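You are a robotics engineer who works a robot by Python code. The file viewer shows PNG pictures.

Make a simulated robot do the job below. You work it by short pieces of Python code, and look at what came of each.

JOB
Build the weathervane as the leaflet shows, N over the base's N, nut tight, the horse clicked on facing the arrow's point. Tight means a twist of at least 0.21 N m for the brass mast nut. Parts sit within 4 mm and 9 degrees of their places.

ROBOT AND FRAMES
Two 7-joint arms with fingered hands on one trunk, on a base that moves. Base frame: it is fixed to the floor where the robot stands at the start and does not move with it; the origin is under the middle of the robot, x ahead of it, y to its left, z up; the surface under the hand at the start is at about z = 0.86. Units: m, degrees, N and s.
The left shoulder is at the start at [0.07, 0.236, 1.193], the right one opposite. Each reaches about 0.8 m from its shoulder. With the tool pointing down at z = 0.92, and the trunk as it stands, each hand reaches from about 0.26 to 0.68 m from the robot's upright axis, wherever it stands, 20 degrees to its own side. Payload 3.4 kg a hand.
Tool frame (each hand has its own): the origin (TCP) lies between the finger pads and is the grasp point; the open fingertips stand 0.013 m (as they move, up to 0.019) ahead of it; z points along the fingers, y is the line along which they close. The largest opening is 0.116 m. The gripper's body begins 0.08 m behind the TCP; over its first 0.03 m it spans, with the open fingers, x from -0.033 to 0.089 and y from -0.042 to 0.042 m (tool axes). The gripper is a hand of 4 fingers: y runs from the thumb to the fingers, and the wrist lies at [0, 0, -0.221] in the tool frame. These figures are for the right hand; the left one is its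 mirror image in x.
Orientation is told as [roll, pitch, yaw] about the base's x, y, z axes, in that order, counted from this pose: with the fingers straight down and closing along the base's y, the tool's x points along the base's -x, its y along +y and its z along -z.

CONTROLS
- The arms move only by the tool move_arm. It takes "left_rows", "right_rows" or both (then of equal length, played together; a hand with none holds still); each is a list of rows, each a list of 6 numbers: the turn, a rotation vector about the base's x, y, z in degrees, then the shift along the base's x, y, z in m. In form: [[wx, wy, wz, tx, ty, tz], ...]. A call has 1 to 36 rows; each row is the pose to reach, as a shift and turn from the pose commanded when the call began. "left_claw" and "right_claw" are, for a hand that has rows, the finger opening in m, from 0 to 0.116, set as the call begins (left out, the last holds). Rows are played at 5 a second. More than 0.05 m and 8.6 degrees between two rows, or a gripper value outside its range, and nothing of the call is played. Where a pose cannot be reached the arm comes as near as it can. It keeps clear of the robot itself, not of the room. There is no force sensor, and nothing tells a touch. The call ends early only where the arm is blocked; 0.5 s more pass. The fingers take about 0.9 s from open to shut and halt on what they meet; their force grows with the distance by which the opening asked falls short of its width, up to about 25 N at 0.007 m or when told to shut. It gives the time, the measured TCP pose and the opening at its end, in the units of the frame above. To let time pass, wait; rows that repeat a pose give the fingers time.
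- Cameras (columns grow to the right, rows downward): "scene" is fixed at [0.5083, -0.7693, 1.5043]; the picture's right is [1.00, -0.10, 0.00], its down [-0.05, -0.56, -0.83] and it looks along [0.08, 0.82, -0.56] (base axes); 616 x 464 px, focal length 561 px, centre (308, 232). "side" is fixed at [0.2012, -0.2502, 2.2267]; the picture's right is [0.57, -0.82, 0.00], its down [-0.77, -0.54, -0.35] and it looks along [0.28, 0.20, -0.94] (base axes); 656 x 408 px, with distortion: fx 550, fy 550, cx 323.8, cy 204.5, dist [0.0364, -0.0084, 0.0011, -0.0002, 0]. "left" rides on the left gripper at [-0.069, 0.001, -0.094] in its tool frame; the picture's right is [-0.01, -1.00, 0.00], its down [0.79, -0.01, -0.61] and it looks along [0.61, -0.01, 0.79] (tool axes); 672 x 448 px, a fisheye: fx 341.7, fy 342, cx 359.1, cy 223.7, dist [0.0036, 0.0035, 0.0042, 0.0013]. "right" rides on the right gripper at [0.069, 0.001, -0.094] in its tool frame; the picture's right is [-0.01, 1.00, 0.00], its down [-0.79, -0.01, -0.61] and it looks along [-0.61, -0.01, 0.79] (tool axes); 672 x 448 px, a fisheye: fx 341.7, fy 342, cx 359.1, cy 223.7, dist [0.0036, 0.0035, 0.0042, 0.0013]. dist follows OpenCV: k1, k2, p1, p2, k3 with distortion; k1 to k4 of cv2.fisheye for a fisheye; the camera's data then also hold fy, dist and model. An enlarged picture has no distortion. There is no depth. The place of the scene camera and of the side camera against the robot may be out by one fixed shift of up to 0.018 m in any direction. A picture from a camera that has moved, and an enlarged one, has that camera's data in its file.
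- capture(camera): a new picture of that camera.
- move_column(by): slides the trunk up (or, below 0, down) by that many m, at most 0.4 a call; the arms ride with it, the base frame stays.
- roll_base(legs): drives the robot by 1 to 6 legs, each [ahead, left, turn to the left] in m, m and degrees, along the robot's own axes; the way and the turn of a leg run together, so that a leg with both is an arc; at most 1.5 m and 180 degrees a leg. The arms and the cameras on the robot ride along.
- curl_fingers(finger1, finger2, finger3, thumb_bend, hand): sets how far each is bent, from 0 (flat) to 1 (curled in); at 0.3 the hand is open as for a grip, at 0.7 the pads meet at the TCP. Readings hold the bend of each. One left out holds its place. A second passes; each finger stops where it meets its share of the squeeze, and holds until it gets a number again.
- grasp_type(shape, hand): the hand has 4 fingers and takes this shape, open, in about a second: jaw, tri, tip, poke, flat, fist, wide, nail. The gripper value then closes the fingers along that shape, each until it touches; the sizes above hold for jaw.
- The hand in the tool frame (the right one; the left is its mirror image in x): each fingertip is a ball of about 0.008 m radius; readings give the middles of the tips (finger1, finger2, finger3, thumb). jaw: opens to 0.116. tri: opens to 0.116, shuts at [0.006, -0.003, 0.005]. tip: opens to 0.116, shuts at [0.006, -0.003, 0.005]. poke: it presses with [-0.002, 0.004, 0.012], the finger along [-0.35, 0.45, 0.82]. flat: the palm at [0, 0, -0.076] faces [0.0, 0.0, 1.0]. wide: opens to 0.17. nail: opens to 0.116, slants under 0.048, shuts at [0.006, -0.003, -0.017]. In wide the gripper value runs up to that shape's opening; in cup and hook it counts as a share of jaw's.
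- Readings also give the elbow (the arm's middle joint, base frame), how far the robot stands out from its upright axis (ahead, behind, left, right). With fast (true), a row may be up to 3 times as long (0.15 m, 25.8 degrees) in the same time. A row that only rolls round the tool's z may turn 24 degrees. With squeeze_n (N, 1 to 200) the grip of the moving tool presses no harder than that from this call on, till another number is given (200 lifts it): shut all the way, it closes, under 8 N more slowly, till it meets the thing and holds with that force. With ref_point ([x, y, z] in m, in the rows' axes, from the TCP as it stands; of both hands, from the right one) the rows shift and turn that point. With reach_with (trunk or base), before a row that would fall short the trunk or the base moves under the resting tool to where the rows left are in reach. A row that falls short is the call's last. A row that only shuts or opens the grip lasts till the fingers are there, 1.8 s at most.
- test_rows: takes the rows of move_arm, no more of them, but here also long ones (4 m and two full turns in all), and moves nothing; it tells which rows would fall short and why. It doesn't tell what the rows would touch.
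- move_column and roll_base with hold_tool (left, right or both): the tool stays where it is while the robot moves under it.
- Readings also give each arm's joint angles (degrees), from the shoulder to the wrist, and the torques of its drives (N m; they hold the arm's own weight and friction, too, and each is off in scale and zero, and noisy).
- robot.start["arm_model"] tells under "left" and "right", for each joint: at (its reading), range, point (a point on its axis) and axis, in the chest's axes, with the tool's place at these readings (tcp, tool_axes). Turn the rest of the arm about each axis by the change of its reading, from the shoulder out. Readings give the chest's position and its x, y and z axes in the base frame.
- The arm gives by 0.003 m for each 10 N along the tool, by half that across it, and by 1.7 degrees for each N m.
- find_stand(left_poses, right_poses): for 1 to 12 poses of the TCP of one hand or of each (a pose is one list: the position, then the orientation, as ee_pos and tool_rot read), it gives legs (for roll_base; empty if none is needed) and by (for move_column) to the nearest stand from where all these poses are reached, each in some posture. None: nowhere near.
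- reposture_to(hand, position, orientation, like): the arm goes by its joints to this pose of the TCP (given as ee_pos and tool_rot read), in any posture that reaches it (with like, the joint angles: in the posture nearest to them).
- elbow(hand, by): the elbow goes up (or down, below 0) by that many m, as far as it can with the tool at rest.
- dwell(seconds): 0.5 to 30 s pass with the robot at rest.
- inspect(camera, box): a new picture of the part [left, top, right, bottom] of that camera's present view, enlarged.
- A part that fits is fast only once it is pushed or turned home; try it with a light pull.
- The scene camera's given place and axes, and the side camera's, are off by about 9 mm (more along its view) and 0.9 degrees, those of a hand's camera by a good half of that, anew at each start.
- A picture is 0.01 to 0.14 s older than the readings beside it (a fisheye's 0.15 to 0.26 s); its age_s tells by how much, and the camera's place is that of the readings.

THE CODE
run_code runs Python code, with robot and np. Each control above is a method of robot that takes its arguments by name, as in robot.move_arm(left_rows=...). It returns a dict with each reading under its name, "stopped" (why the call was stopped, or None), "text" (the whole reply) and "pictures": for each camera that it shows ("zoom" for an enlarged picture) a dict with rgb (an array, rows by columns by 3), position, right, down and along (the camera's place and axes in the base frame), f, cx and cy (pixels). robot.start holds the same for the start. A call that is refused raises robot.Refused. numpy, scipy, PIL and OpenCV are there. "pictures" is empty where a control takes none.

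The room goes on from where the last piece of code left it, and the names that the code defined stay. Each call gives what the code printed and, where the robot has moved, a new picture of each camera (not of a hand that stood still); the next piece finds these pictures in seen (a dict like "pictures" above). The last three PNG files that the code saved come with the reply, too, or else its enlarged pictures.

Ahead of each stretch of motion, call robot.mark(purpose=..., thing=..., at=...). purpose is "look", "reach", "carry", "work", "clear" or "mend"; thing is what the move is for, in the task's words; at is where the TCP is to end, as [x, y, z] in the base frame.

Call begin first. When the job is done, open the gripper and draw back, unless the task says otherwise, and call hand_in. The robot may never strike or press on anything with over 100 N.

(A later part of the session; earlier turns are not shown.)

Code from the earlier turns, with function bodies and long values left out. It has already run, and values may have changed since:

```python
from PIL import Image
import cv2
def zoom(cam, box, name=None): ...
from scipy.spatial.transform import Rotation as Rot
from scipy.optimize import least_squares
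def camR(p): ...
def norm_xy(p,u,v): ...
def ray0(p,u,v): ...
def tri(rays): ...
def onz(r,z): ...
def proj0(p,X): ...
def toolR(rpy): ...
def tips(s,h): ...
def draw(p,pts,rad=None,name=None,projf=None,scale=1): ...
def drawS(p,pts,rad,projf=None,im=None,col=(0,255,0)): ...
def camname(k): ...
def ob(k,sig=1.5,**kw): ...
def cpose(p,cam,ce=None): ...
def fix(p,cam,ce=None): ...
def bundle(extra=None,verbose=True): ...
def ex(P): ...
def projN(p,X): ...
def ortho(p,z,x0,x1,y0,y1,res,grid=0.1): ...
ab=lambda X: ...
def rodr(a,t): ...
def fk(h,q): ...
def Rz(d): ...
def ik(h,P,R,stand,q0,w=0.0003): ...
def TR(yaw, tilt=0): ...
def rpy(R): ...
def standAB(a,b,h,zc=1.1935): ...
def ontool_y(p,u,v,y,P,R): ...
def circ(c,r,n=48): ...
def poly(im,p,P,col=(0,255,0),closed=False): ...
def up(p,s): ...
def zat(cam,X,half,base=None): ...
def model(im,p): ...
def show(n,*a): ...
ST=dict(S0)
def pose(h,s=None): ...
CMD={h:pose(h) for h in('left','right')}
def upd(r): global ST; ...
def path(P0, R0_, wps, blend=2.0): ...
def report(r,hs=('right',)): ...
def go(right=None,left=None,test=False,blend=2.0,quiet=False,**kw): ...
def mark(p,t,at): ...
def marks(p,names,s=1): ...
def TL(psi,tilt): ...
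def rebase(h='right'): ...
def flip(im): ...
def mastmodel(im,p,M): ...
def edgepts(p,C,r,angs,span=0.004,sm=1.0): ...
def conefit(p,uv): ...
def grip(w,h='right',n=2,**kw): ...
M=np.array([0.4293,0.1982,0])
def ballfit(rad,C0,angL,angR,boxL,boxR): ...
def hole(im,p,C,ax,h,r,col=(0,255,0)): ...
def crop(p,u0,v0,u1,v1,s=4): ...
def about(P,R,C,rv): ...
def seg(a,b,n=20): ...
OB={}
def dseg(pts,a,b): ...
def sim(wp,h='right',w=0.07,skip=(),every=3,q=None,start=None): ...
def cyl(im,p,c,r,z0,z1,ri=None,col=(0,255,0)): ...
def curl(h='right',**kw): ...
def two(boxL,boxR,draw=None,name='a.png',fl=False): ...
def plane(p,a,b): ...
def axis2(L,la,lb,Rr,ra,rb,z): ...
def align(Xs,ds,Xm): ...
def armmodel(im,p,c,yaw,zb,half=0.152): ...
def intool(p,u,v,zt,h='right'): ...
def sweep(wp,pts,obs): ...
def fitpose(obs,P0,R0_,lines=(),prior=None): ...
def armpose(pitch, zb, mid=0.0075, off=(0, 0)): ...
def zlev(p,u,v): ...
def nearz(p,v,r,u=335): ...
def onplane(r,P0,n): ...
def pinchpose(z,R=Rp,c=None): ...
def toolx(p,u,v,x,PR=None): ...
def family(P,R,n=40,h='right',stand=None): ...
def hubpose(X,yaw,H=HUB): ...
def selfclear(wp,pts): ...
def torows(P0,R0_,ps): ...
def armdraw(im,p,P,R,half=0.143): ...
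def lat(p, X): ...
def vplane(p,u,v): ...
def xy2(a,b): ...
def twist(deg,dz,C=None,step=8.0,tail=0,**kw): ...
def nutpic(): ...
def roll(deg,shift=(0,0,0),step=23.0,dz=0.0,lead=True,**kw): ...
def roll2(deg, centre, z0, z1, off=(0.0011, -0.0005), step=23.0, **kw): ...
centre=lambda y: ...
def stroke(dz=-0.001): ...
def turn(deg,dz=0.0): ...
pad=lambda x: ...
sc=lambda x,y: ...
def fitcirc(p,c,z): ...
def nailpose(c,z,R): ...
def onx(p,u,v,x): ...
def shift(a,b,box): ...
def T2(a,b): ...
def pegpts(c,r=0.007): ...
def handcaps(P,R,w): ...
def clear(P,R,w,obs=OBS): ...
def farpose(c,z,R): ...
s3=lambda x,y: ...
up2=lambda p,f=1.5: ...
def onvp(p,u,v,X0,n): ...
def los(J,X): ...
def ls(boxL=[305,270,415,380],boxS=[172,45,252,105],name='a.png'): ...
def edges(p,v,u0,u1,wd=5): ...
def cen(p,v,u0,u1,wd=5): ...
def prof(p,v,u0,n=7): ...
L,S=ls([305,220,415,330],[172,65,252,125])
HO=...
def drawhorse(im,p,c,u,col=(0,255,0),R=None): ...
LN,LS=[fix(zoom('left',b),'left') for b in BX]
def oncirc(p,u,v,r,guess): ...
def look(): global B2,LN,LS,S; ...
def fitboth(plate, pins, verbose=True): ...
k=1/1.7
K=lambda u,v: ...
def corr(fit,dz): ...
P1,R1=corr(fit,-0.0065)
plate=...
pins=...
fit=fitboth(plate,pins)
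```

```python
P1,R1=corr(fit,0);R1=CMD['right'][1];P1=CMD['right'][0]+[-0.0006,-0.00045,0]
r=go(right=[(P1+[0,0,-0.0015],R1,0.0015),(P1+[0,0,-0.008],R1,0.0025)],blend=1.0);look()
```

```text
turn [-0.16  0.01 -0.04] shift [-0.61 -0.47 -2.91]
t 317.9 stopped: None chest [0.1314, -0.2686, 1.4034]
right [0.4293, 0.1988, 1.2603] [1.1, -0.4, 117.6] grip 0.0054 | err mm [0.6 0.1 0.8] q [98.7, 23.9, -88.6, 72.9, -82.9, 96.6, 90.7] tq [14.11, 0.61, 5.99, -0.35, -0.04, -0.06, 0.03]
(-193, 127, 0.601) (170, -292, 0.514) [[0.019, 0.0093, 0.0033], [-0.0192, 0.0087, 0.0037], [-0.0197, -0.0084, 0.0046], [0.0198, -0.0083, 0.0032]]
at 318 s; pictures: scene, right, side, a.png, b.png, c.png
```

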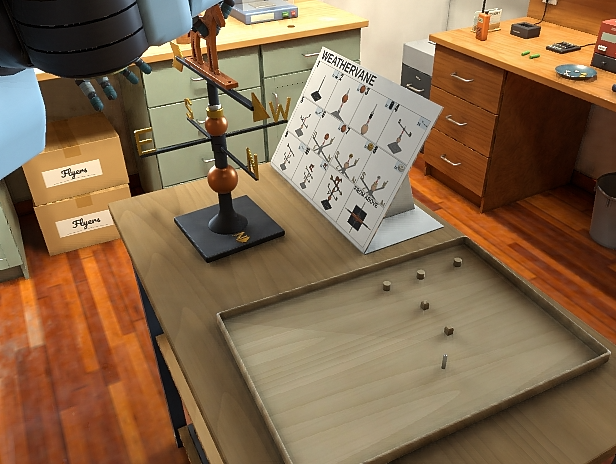

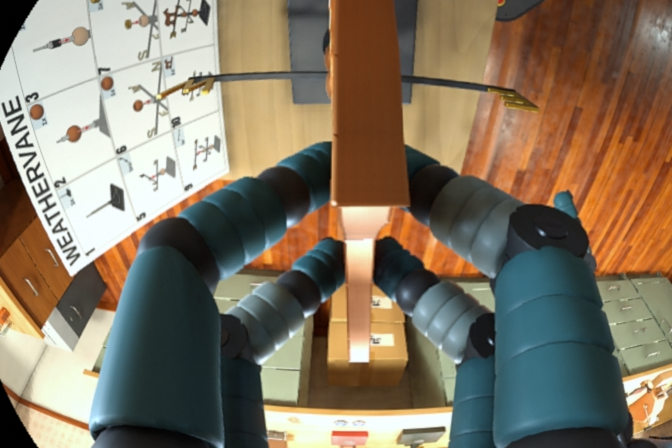

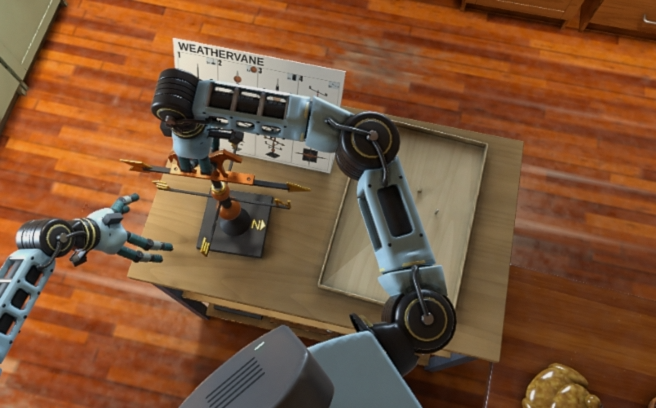

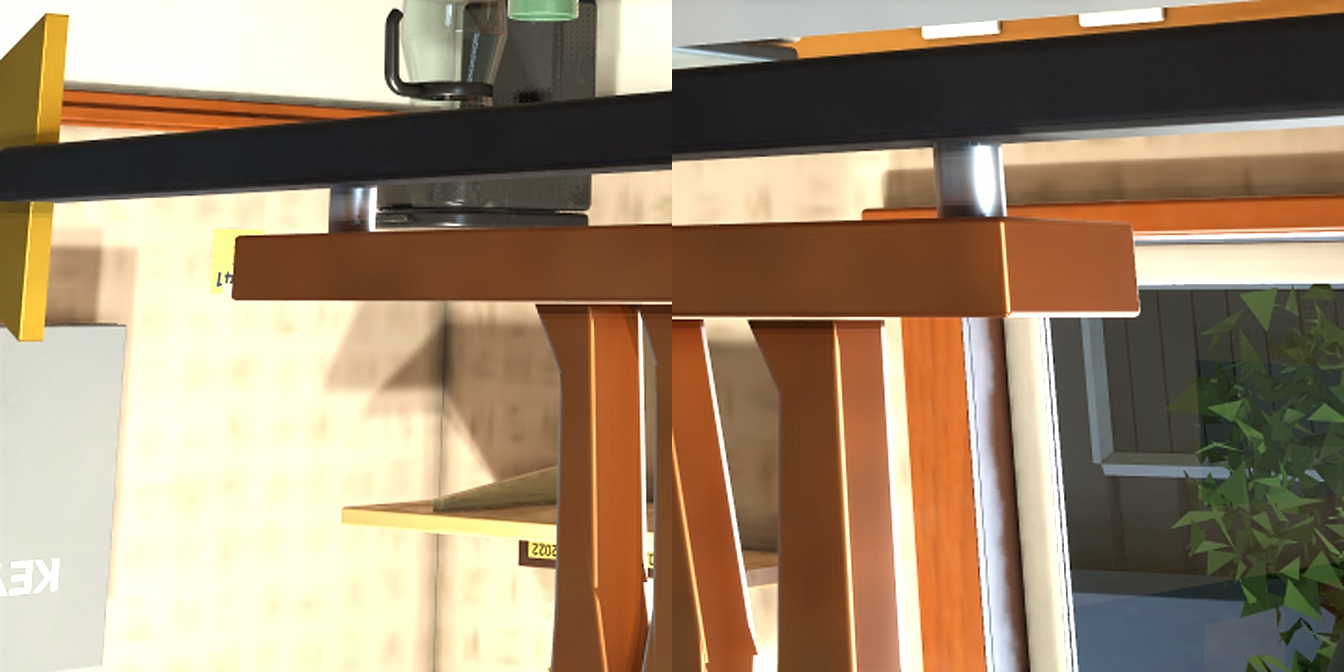

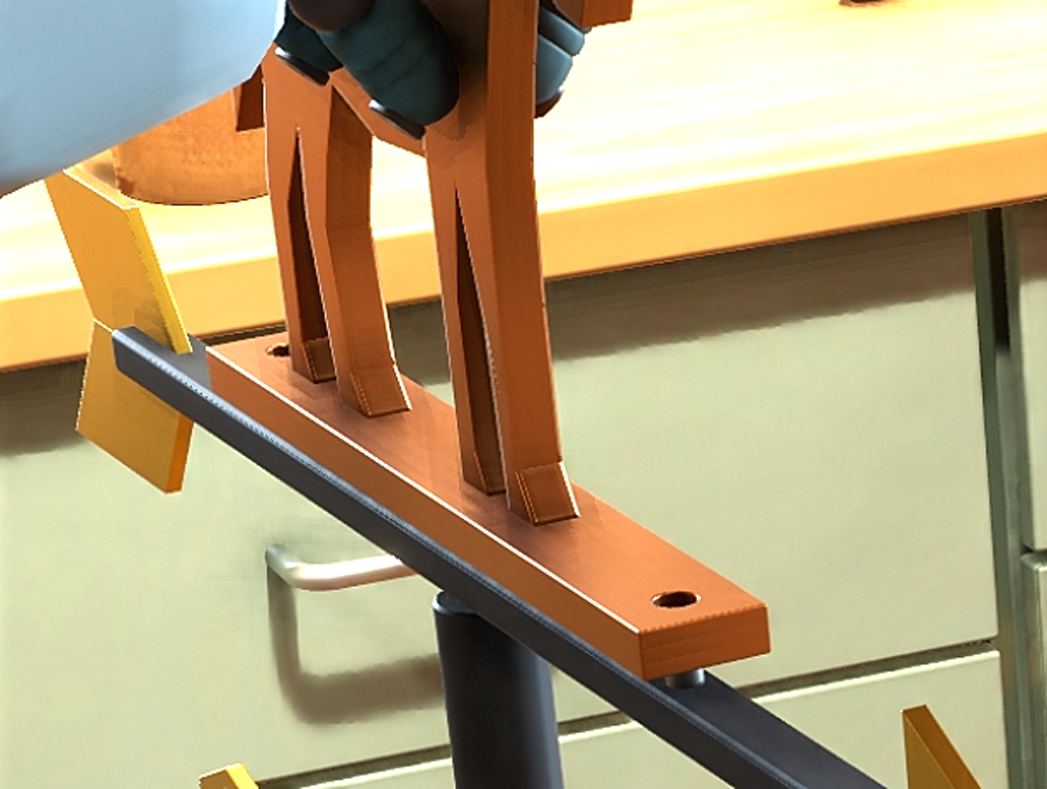

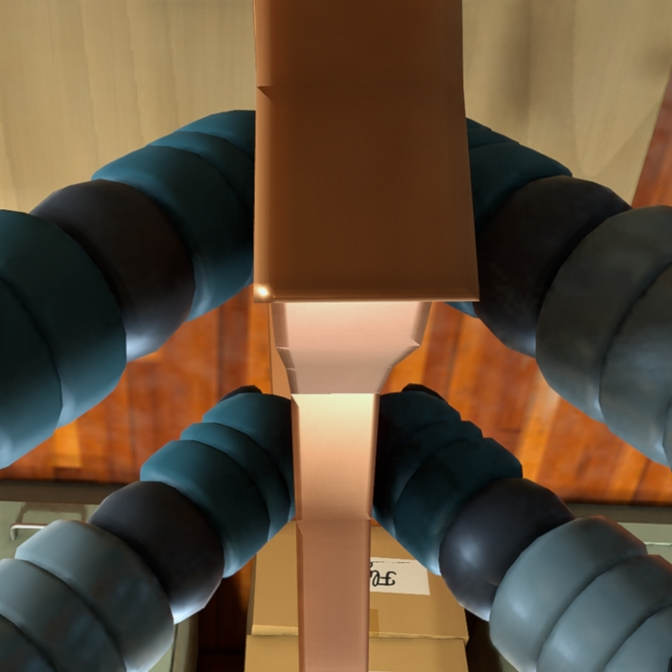

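```python
def force(t0):
    q=np.array(ST['right_joint angles']);Rc_=np.array(ST['chest axes']).T;p0=fk('right',q)[0]
    J=np.array([(fk('right',q+np.eye(7)[i]*0.01)[0]-p0)/np.radians(0.01) for i in range(7)])@Rc_.T
    d=np.array(ST['right_joint torques'])-t0
    return 'F by hand (N)',np.linalg.lstsq(J,d,rcond=None)[0].round(1),'Fz only',round(float(J[:,2]@d/(J[:,2]@J[:,2])),1)
T0=np.array([14.15,0.65,6.05,-0.6,-0.02,-0.03,0.02])
Pc,Rc=CMD['right'];Pin=Pc.copy();mark('work','horse',Pc+[0,0,-0.007])
r=go(right=[(Pc+[0,0,-0.009],Rc,0.0025)],blend=1.0);print(force(T0));look()
```

```text
t 319.2 stopped: None chest [0.1293, -0.2692, 1.4034]
right [0.4292, 0.1995, 1.2554] [0.9, -0.4, 117.5] grip 0.0055 | err mm [0.5 0.8 4.9] q [98.1, 24.1, -88.9, 73.3, -83.3, 95.8, 90.8] tq [9.87, 0.29, 3.35, 0.12, 0.13, 0.14, 0.02]
('F by hand (N)', array([-0.7, -1.4, -8.6]), 'Fz only', -9.0)
(-194, 127, 0.599) (-40, -291, 0.52) [[0.019, 0.0093, 0.0033], [-0.0192, 0.0087, 0.0037], [-0.0197, -0.0084, 0.0046], [0.0198, -0.0083, 0.0032]]
at 319 s; pictures: scene, right, side, a.png, b.png, c.png
```

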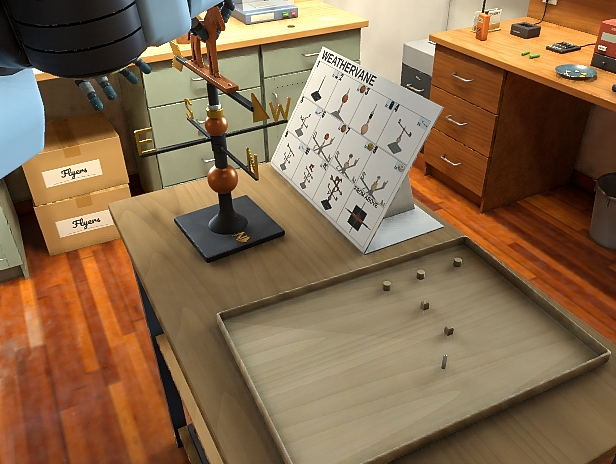

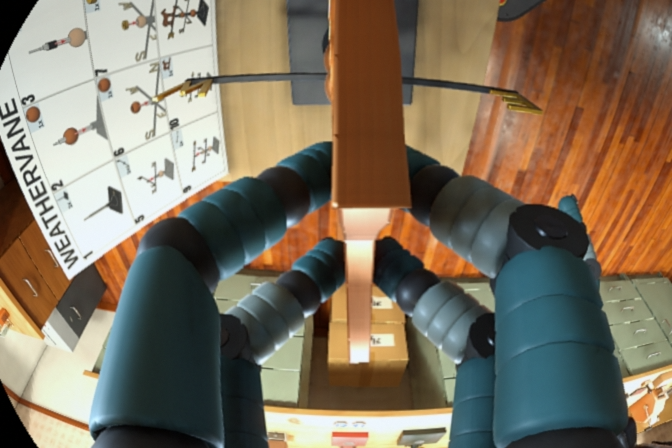

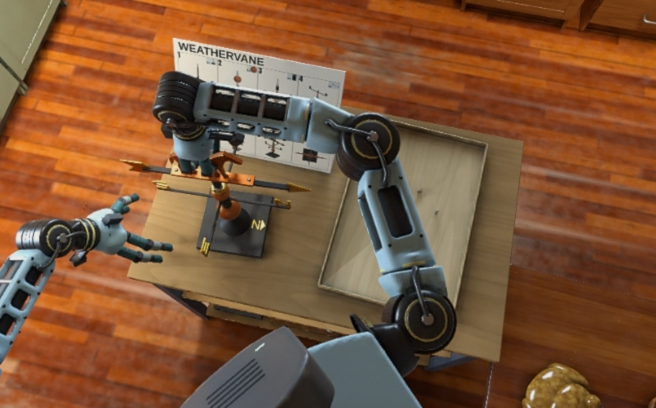

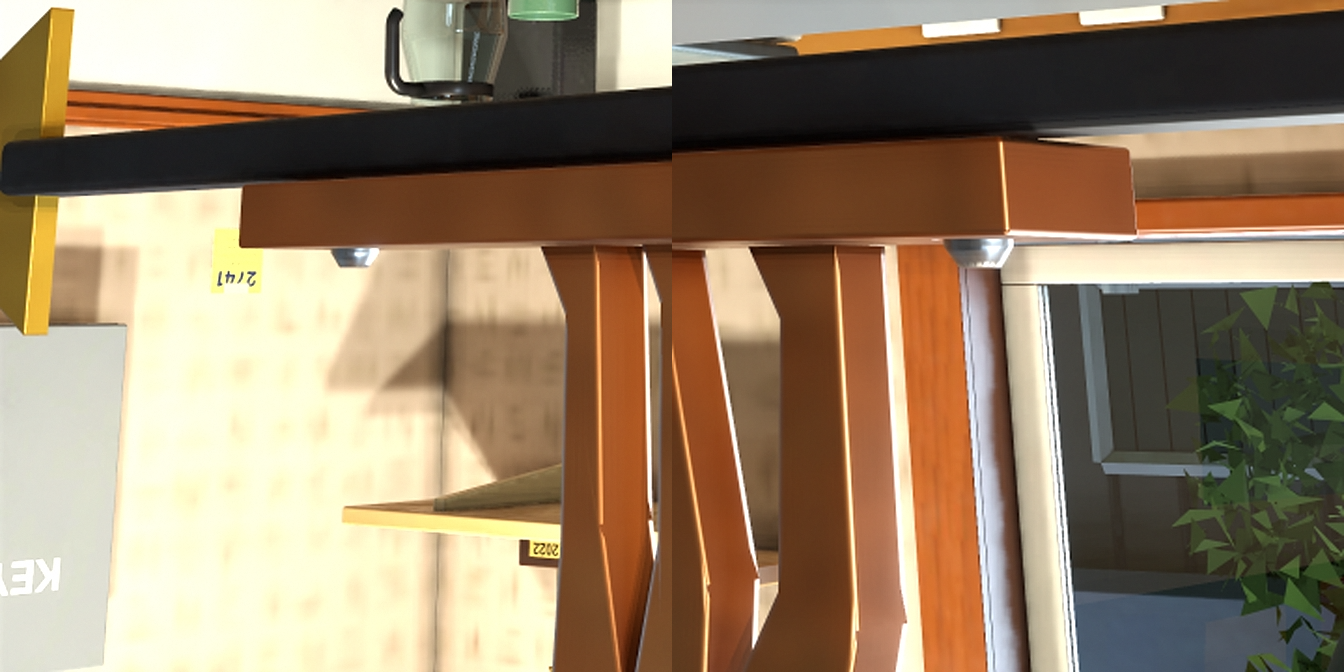

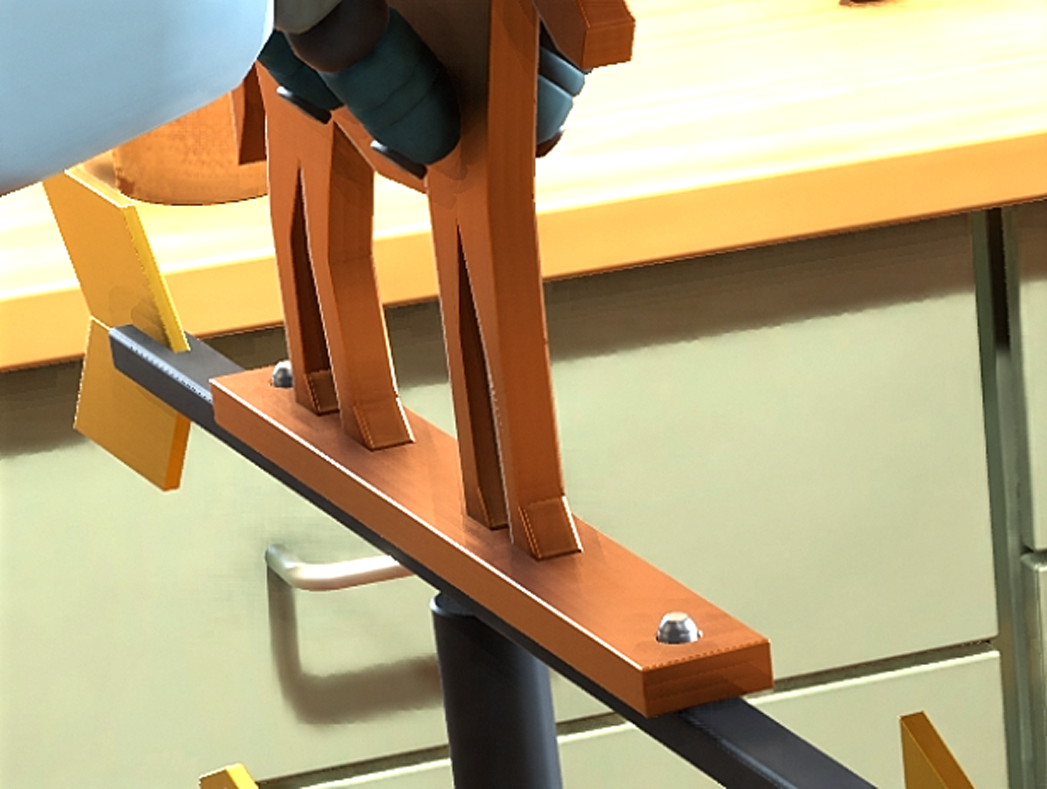

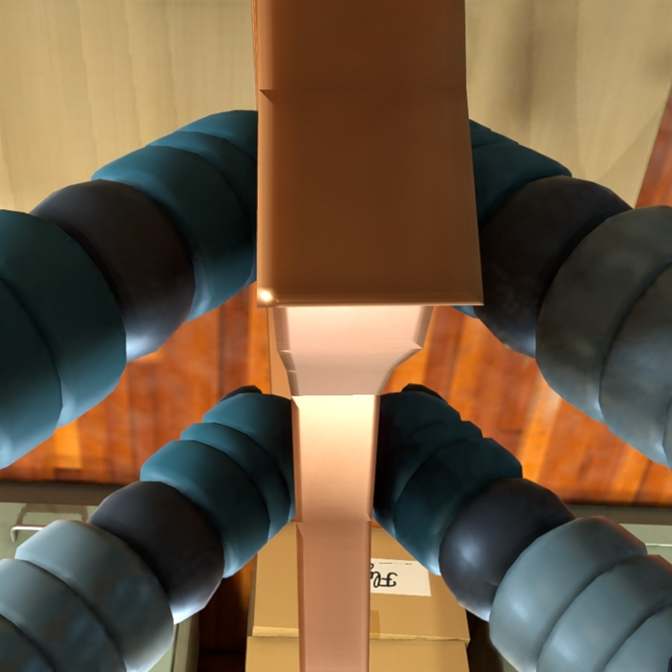

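```python
def gap(name='a.png'):
    global GN,GS
    GN=fix(zoom('left',[286,309,326,333]),'left');GS=fix(zoom('left',[422,303,462,331]),'left')
    return np.hstack([GN['rgb'][150:520],GS['rgb'][150:520]])
g0=gap()
Pc,Rc=CMD['right']
r=go(right=[(Pc+[0,0,-0.005],Rc,0.002)],blend=1.0);print(force(T0),r['right_fingertips'])
g1=gap();Image.fromarray(np.vstack([g0,g1])).save('a.png')
```

```text
t 320.2 stopped: None chest [0.1297, -0.2711, 1.403]
right [0.4289, 0.1993, 1.255] [0.8, -0.6, 117.4] grip 0.0055 | err mm [0.2 0.6 9.5] q [98.0, 23.9, -88.9, 72.9, -83.5, 95.7, 90.6] tq [5.69, -0.68, 0.74, -0.15, 0.14, 0.11, -0.05]
('F by hand (N)', array([ -1.4,   0.3, -17.8]), 'Fz only', -17.6) [[0.019, 0.0093, 0.0033], [-0.0192, 0.0087, 0.0037], [-0.0197, -0.0084, 0.0046], [0.0198, -0.0083, 0.0032]]
at 320 s; pictures: scene, side, a.png
```

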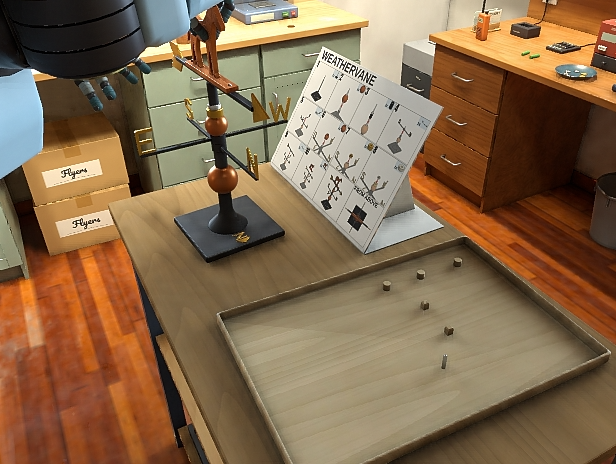

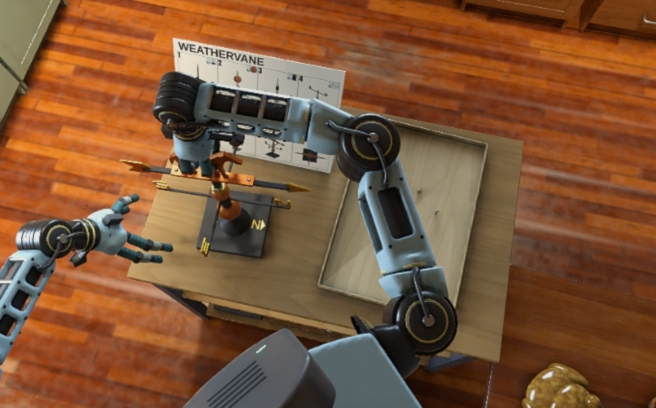

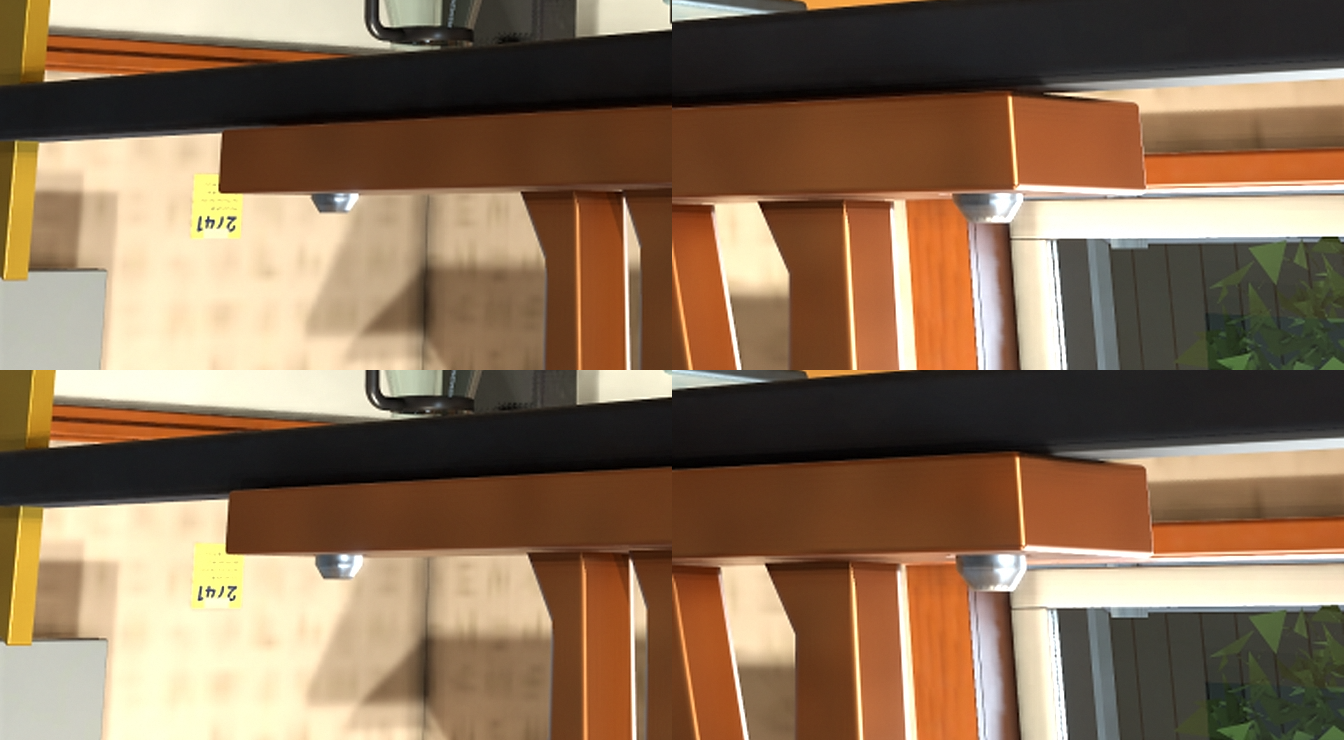

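```python
Pc,Rc=CMD['right']
r=go(right=[(Pc+[0,0,-0.006],Rc,0.003)],blend=1.0);print(force(T0),r['right_fingertips'])
g2=gap();Image.fromarray(np.vstack([g1,g2])).save('a.png')
Image.fromarray(cv2.resize(cv2.convertScaleAbs(np.vstack([g1[50:240,930:1230],g2[50:240,930:1230]]),alpha=1.8),None,fx=3,fy=3,interpolation=cv2.INTER_CUBIC)).save('b.png')
```

```text
t 321.2 stopped: None chest [0.1285, -0.2731, 1.4044]
right [0.4286, 0.1976, 1.2543] [0.7, -0.8, 117.4] grip 0.0062 | err mm [-0.1 -1.1 14.8] q [97.8, 24.0, -88.9, 72.9, -83.7, 95.3, 90.5] tq [-1.79, -1.36, -3.59, 1.01, 0.42, 0.22, -0.02]
('F by hand (N)', array([ -2.8,  -1.1, -32.5]), 'Fz only', -32.8) [[0.019, 0.0093, 0.0033], [-0.0192, 0.0087, 0.0037], [-0.019, -0.0079, 0.003], [0.0198, -0.0083, 0.0032]]
at 321 s; pictures: scene, side, a.png, b.png
```

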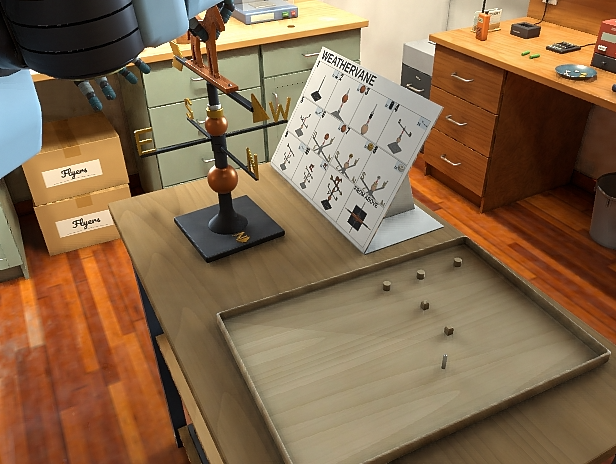

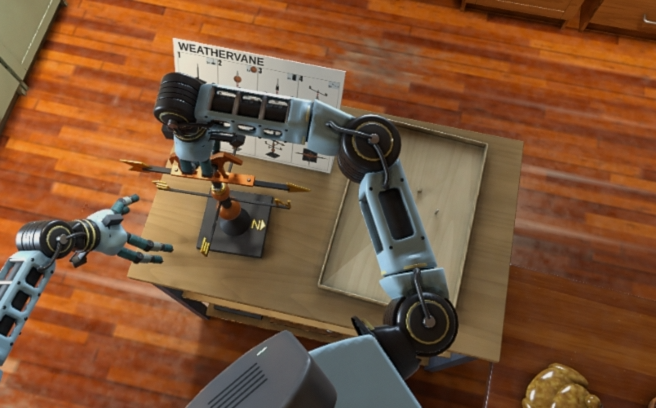

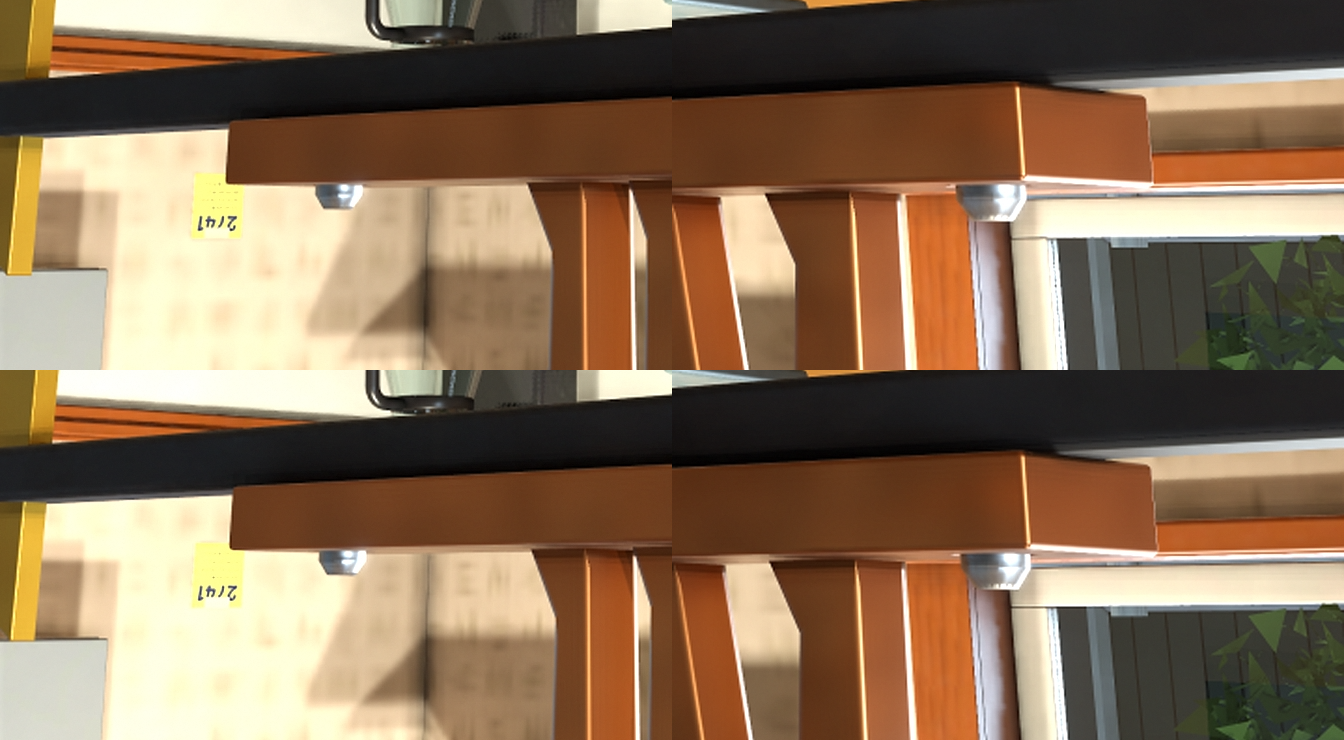

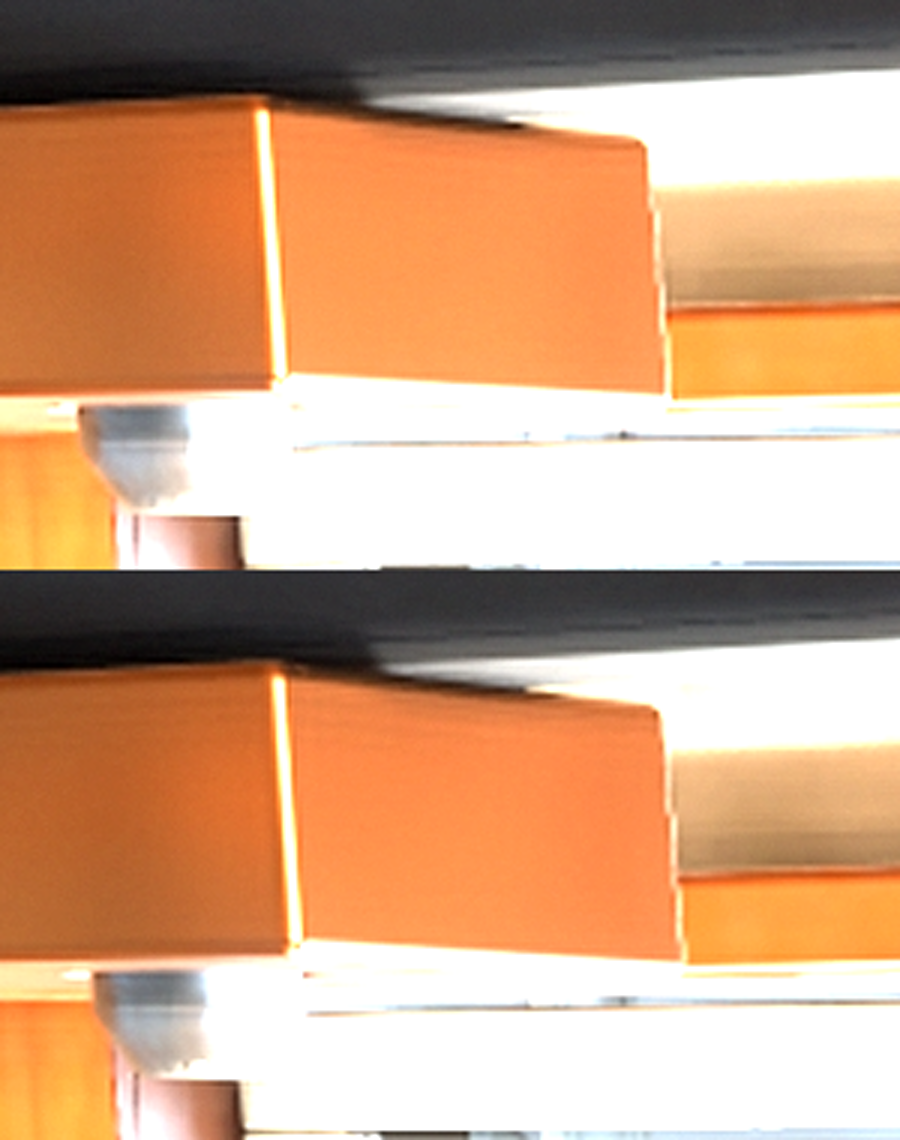

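```python
Pc,Rc=CMD['right'];zseat=1.2540
Lw0=fix(zoom('left',[325,235,395,305]),'left')
r=go(right=[(np.r_[Pc[:2],zseat],Rc,0.005),(np.r_[Pc[:2],zseat+0.0038],Rc,0.002)],blend=1.0);print(force(T0),r['right_fingertips'])
g3=gap();Lw1=fix(zoom('left',[325,235,395,305]),'left');Image.fromarray(np.vstack([g2,g3])).save('a.png');Image.fromarray(np.hstack([Lw0['rgb'],Lw1['rgb']])).save('b.png')
```

```text
t 322.8 stopped: None chest [0.1304, -0.2687, 1.4037]
right [0.4291, 0.1995, 1.2571] [1.0, -0.3, 117.5] grip 0.0062 | err mm [ 0.4  0.8 -0.7] q [98.4, 24.0, -88.6, 73.1, -83.2, 96.3, 90.8] tq [15.75, -0.12, 6.53, -0.94, 0.03, 0.19, -0.02]
('F by hand (N)', array([-0.6,  0.3,  2.7]), 'Fz only', 2.8) [[0.019, 0.0093, 0.0033], [-0.0192, 0.0087, 0.0037], [-0.0185, -0.008, 0.0042], [0.0198, -0.0083, 0.0032]]
at 323 s; pictures: scene, right, side, a.png, b.png
```

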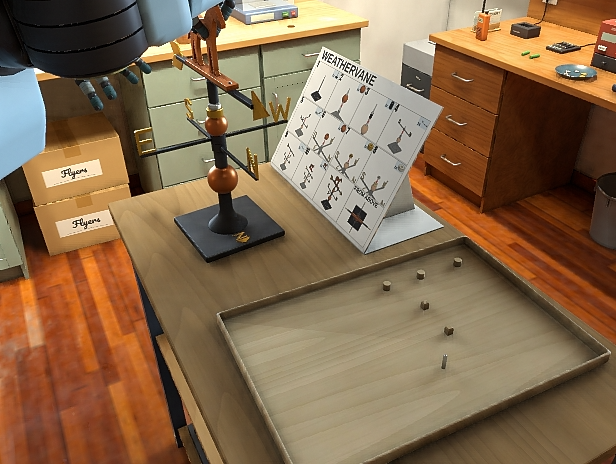

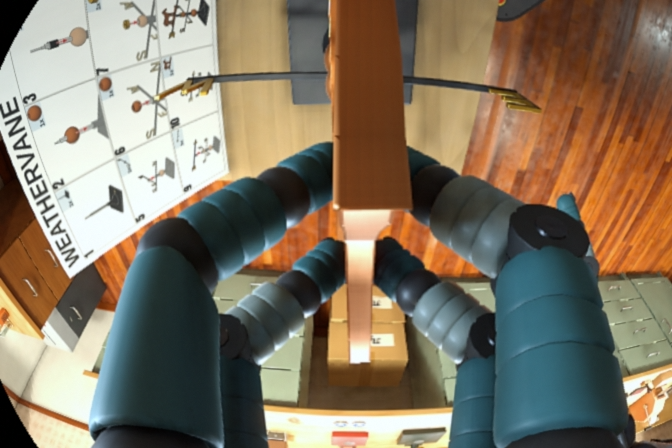

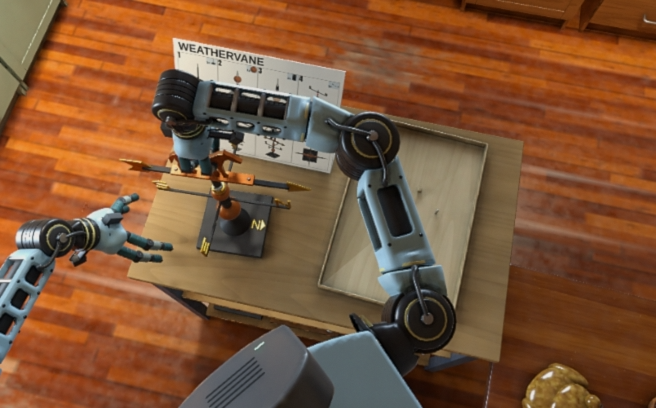

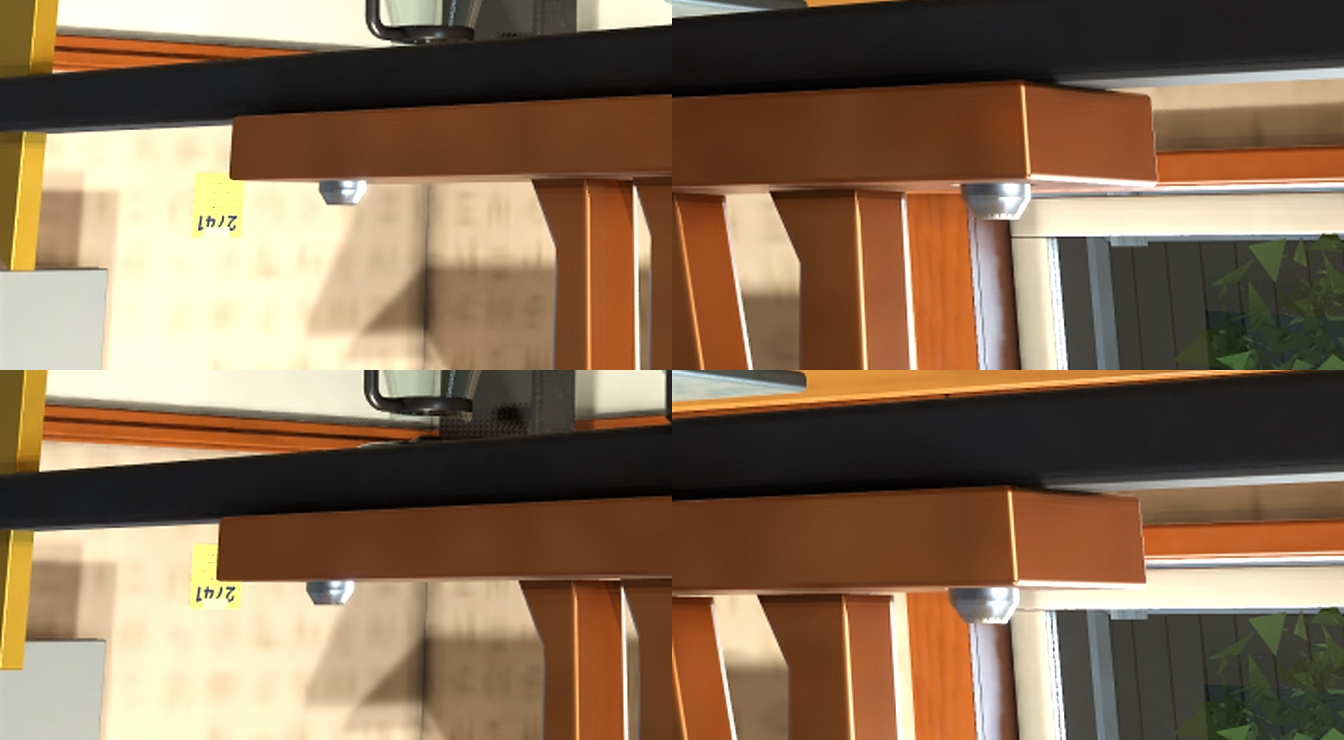

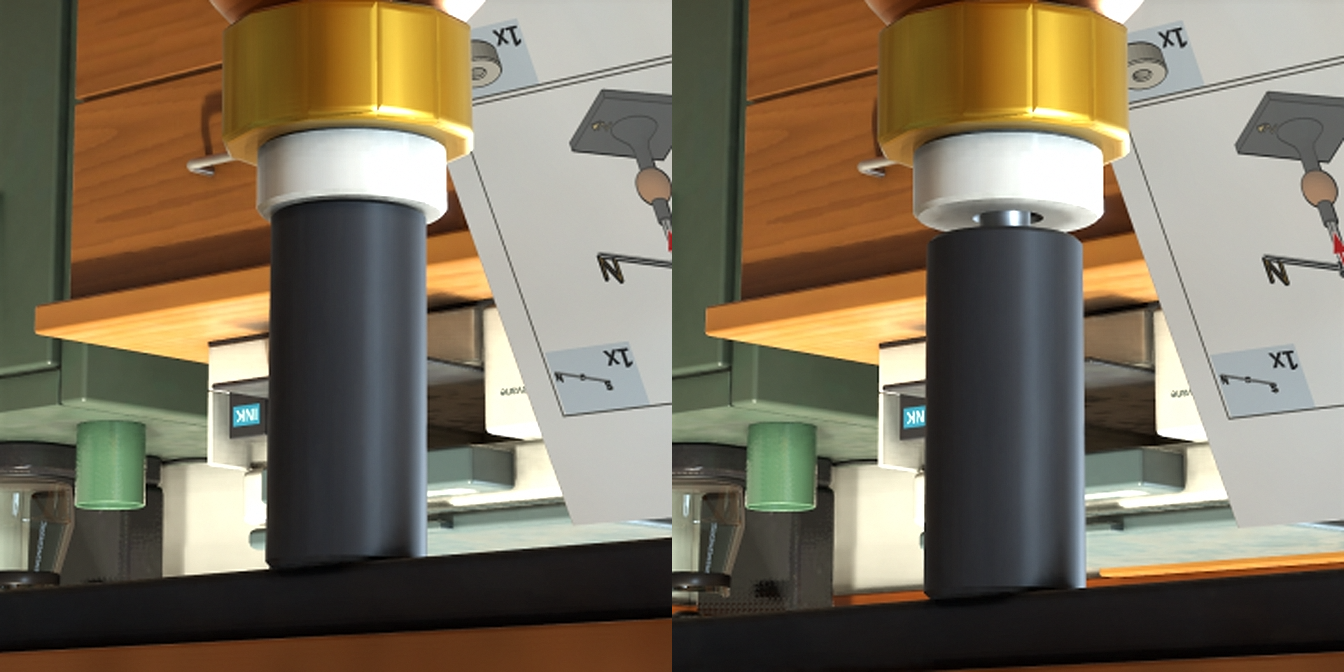

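```python
Pc,Rc=CMD['right']
r=go(right=[(np.r_[Pc[:2],zseat-0.001],Rc,0.002)],blend=1.0);print(force(T0))
Pc,Rc=CMD['right'];Pl,Rl=CMD['left'];endR=np.array([0.60,0.03,1.33])
mark('clear','horse',endR)
grip(0.05,n=1,squeeze_n=200)
uA=Rz(297)@[1,0,0];OB['horse']=np.array([np.r_[M[:2],1.183]+x*uA+[0,0,z] for a,b in zip(HO,np.roll(HO,-1,0)) for x,z in np.linspace(a,b,5)])
wR=[(Pc+[0,0,0.085],Rc,0.025),(endR,TR(108),0.045)];wL=[(Pl+[-0.10,0.005,0.03],Rl,0.015)]
q=sim(wR,w=0.05,every=2);t=go(right=wR,left=wL,test=True)
Lw1=fix(zoom('left',[325,235,395,305]),'left');Image.fromarray(Lw1['rgb']).save('a.png')
```

```text
t 324.1 stopped: None chest [0.1302, -0.269, 1.4038]
right [0.4288, 0.1981, 1.2555] [1.0, -0.4, 117.5] grip 0.0062 | err mm [ 0.1 -0.6  2.5] q [98.1, 24.2, -88.7, 73.3, -83.4, 96.0, 90.8] tq [13.28, -0.08, 5.48, -0.81, -0.01, 0.16, -0.05]
('F by hand (N)', array([-0.7,  0.5, -2. ]), 'Fz only', -1.9)
grip 0.0498 None [[0.019, 0.0331, 0.0036], [-0.0188, 0.0331, 0.0041], [-0.0186, -0.033, 0.0038], [0.0192, -0.0334, 0.0039]] [0.53, 0.53, 0.53, 0.52]
0 [0.429 0.199 1.26 ] [ 98.  23. -89.  72. -83.  97.  90.] 0.0 elb [ 0.55 -0.08  1.44]
2 [0.429 0.199 1.302] [102.  22. -87.  68. -81. 101.  89.] 0.0 elb [ 0.54 -0.08  1.46]
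4 [0.447 0.181 1.336] [105.  25. -86.  71. -80. 105.  89.] 0.0 elb [ 0.55 -0.09  1.47]
6 [0.507 0.122 1.334] [105.  42. -85.  86. -79. 106.  91.] 0.0 elb [ 0.6  -0.15  1.47]
8 [0.568 0.061 1.331] [106.  58. -85.  96. -79. 108.  89.] 0.0 elb [ 0.63 -0.22  1.45]
10 [0.6  0.03 1.33] [106.  65. -84.  99. -80. 109.  86.] 0.0 elb [ 0.64 -0.25  1.45]
{'horse': (np.float64(0.018), 'f-0.0191', 5), 'mast': (np.float64(0.092), 'f0.019-1', 0), 'leaf': (np.float64(0.284), 'f-0.019-1', 10), 'lefthand': (np.float64(0.151), 'f-0.0191', 0), 'nsM': (np.float64(0.177), 'f-0.019-1', 0), 'ewM': (np.float64(0.151), 'f0.019-1', 0), 'arrowM': (np.float64(0.077), 'f0.019-1', 0)}
11 rows: every row is in reach
left fingertips at the last pose, as now bent (base frame): [[0.134, 0.195, 1.168], [0.164, 0.185, 1.189], [0.205, 0.31, 1.189], [0.175, 0.32, 1.168]]
right fingertips at the last pose, as now bent (base frame): [[0.575, 0.002, 1.327], [0.563, 0.038, 1.327], [0.626, 0.059, 1.327], [0.638, 0.023, 1.326]]
at 325 s; pictures: scene, right, side, a.png
```

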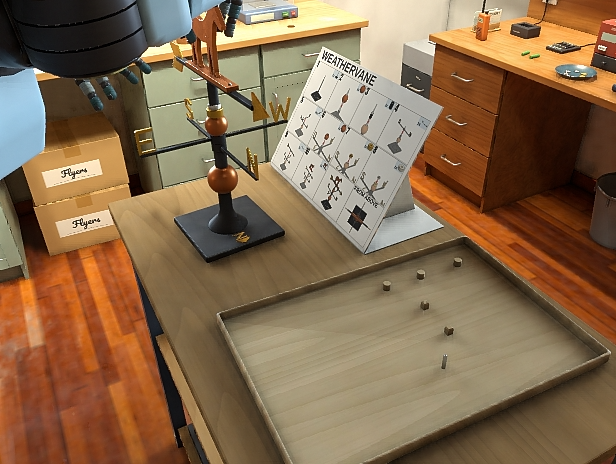

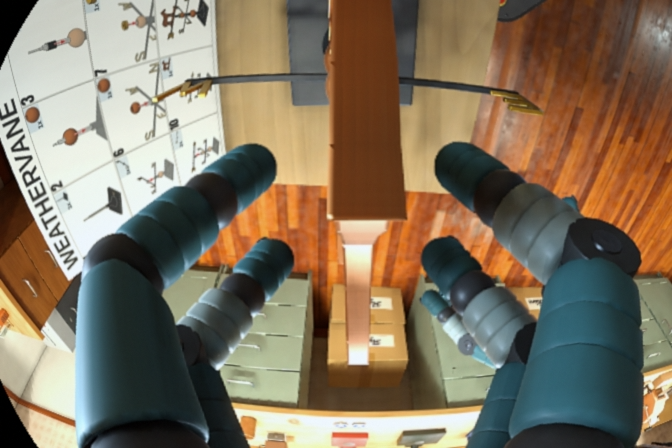

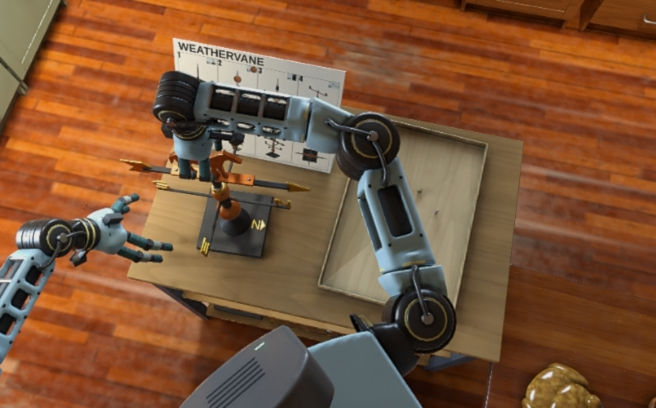

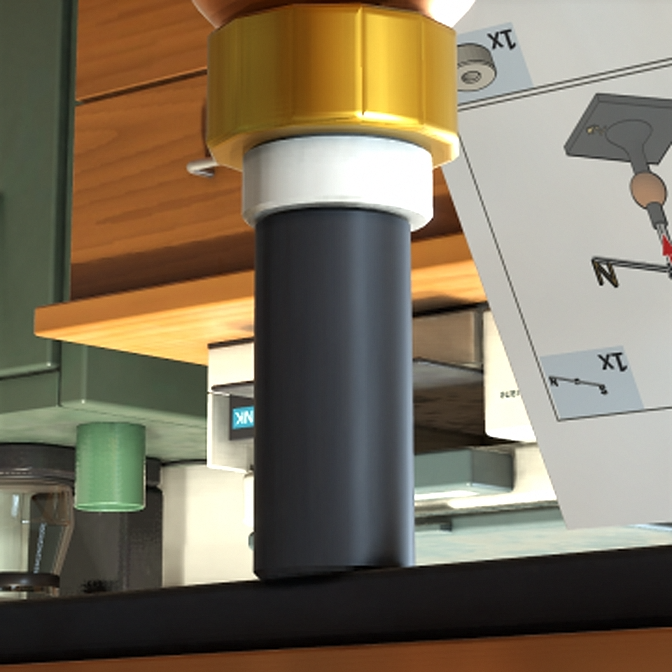

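```python
wR=[(Pc+[0,0,0.095],Rc,0.025),(endR+[0.02,0,0],TR(108),0.045)]
r=go(right=wR,left=wL,right_claw=0.116)
F1=fix(zoom('left',[250,90,470,400]),'left');F2=fix(zoom('side',[110,115,320,270]),'side');F3=fix(zoom('scene',[110,0,330,270]),'scene')
Image.fromarray(F1['rgb'][::-1,::-1]).save('a.png');Image.fromarray(up2(F2,1.6)).save('b.png');Image.fromarray(up2(F3,1.6)).save('c.png')
```

```text
t 329.0 stopped: None chest [0.1314, -0.27, 1.3995]
right [0.6205, 0.0302, 1.3317] [0.2, -0.1, 107.8] grip 0.116 | err mm [0.5 0.2 1.7] q [108.0, 65.6, -85.4, 95.6, -80.1, 109.8, 82.8] tq [9.01, -1.94, 5.63, -0.45, -0.08, -0.04, 0.04]
left [0.1657, 0.2539, 1.1818] [0.1, 35.0, 161.9] grip 0.1159 | err mm [-0.7  0.1 -0.8] q [96.7, 56.9, -104.7, 96.5, -57.8, 59.1, 31.6] tq [11.15, -0.76, 6.32, 1.61, 0.29, -0.16, -0.01]
at 329 s; pictures: scene, right, left, side, a.png, b.png, c.png
```

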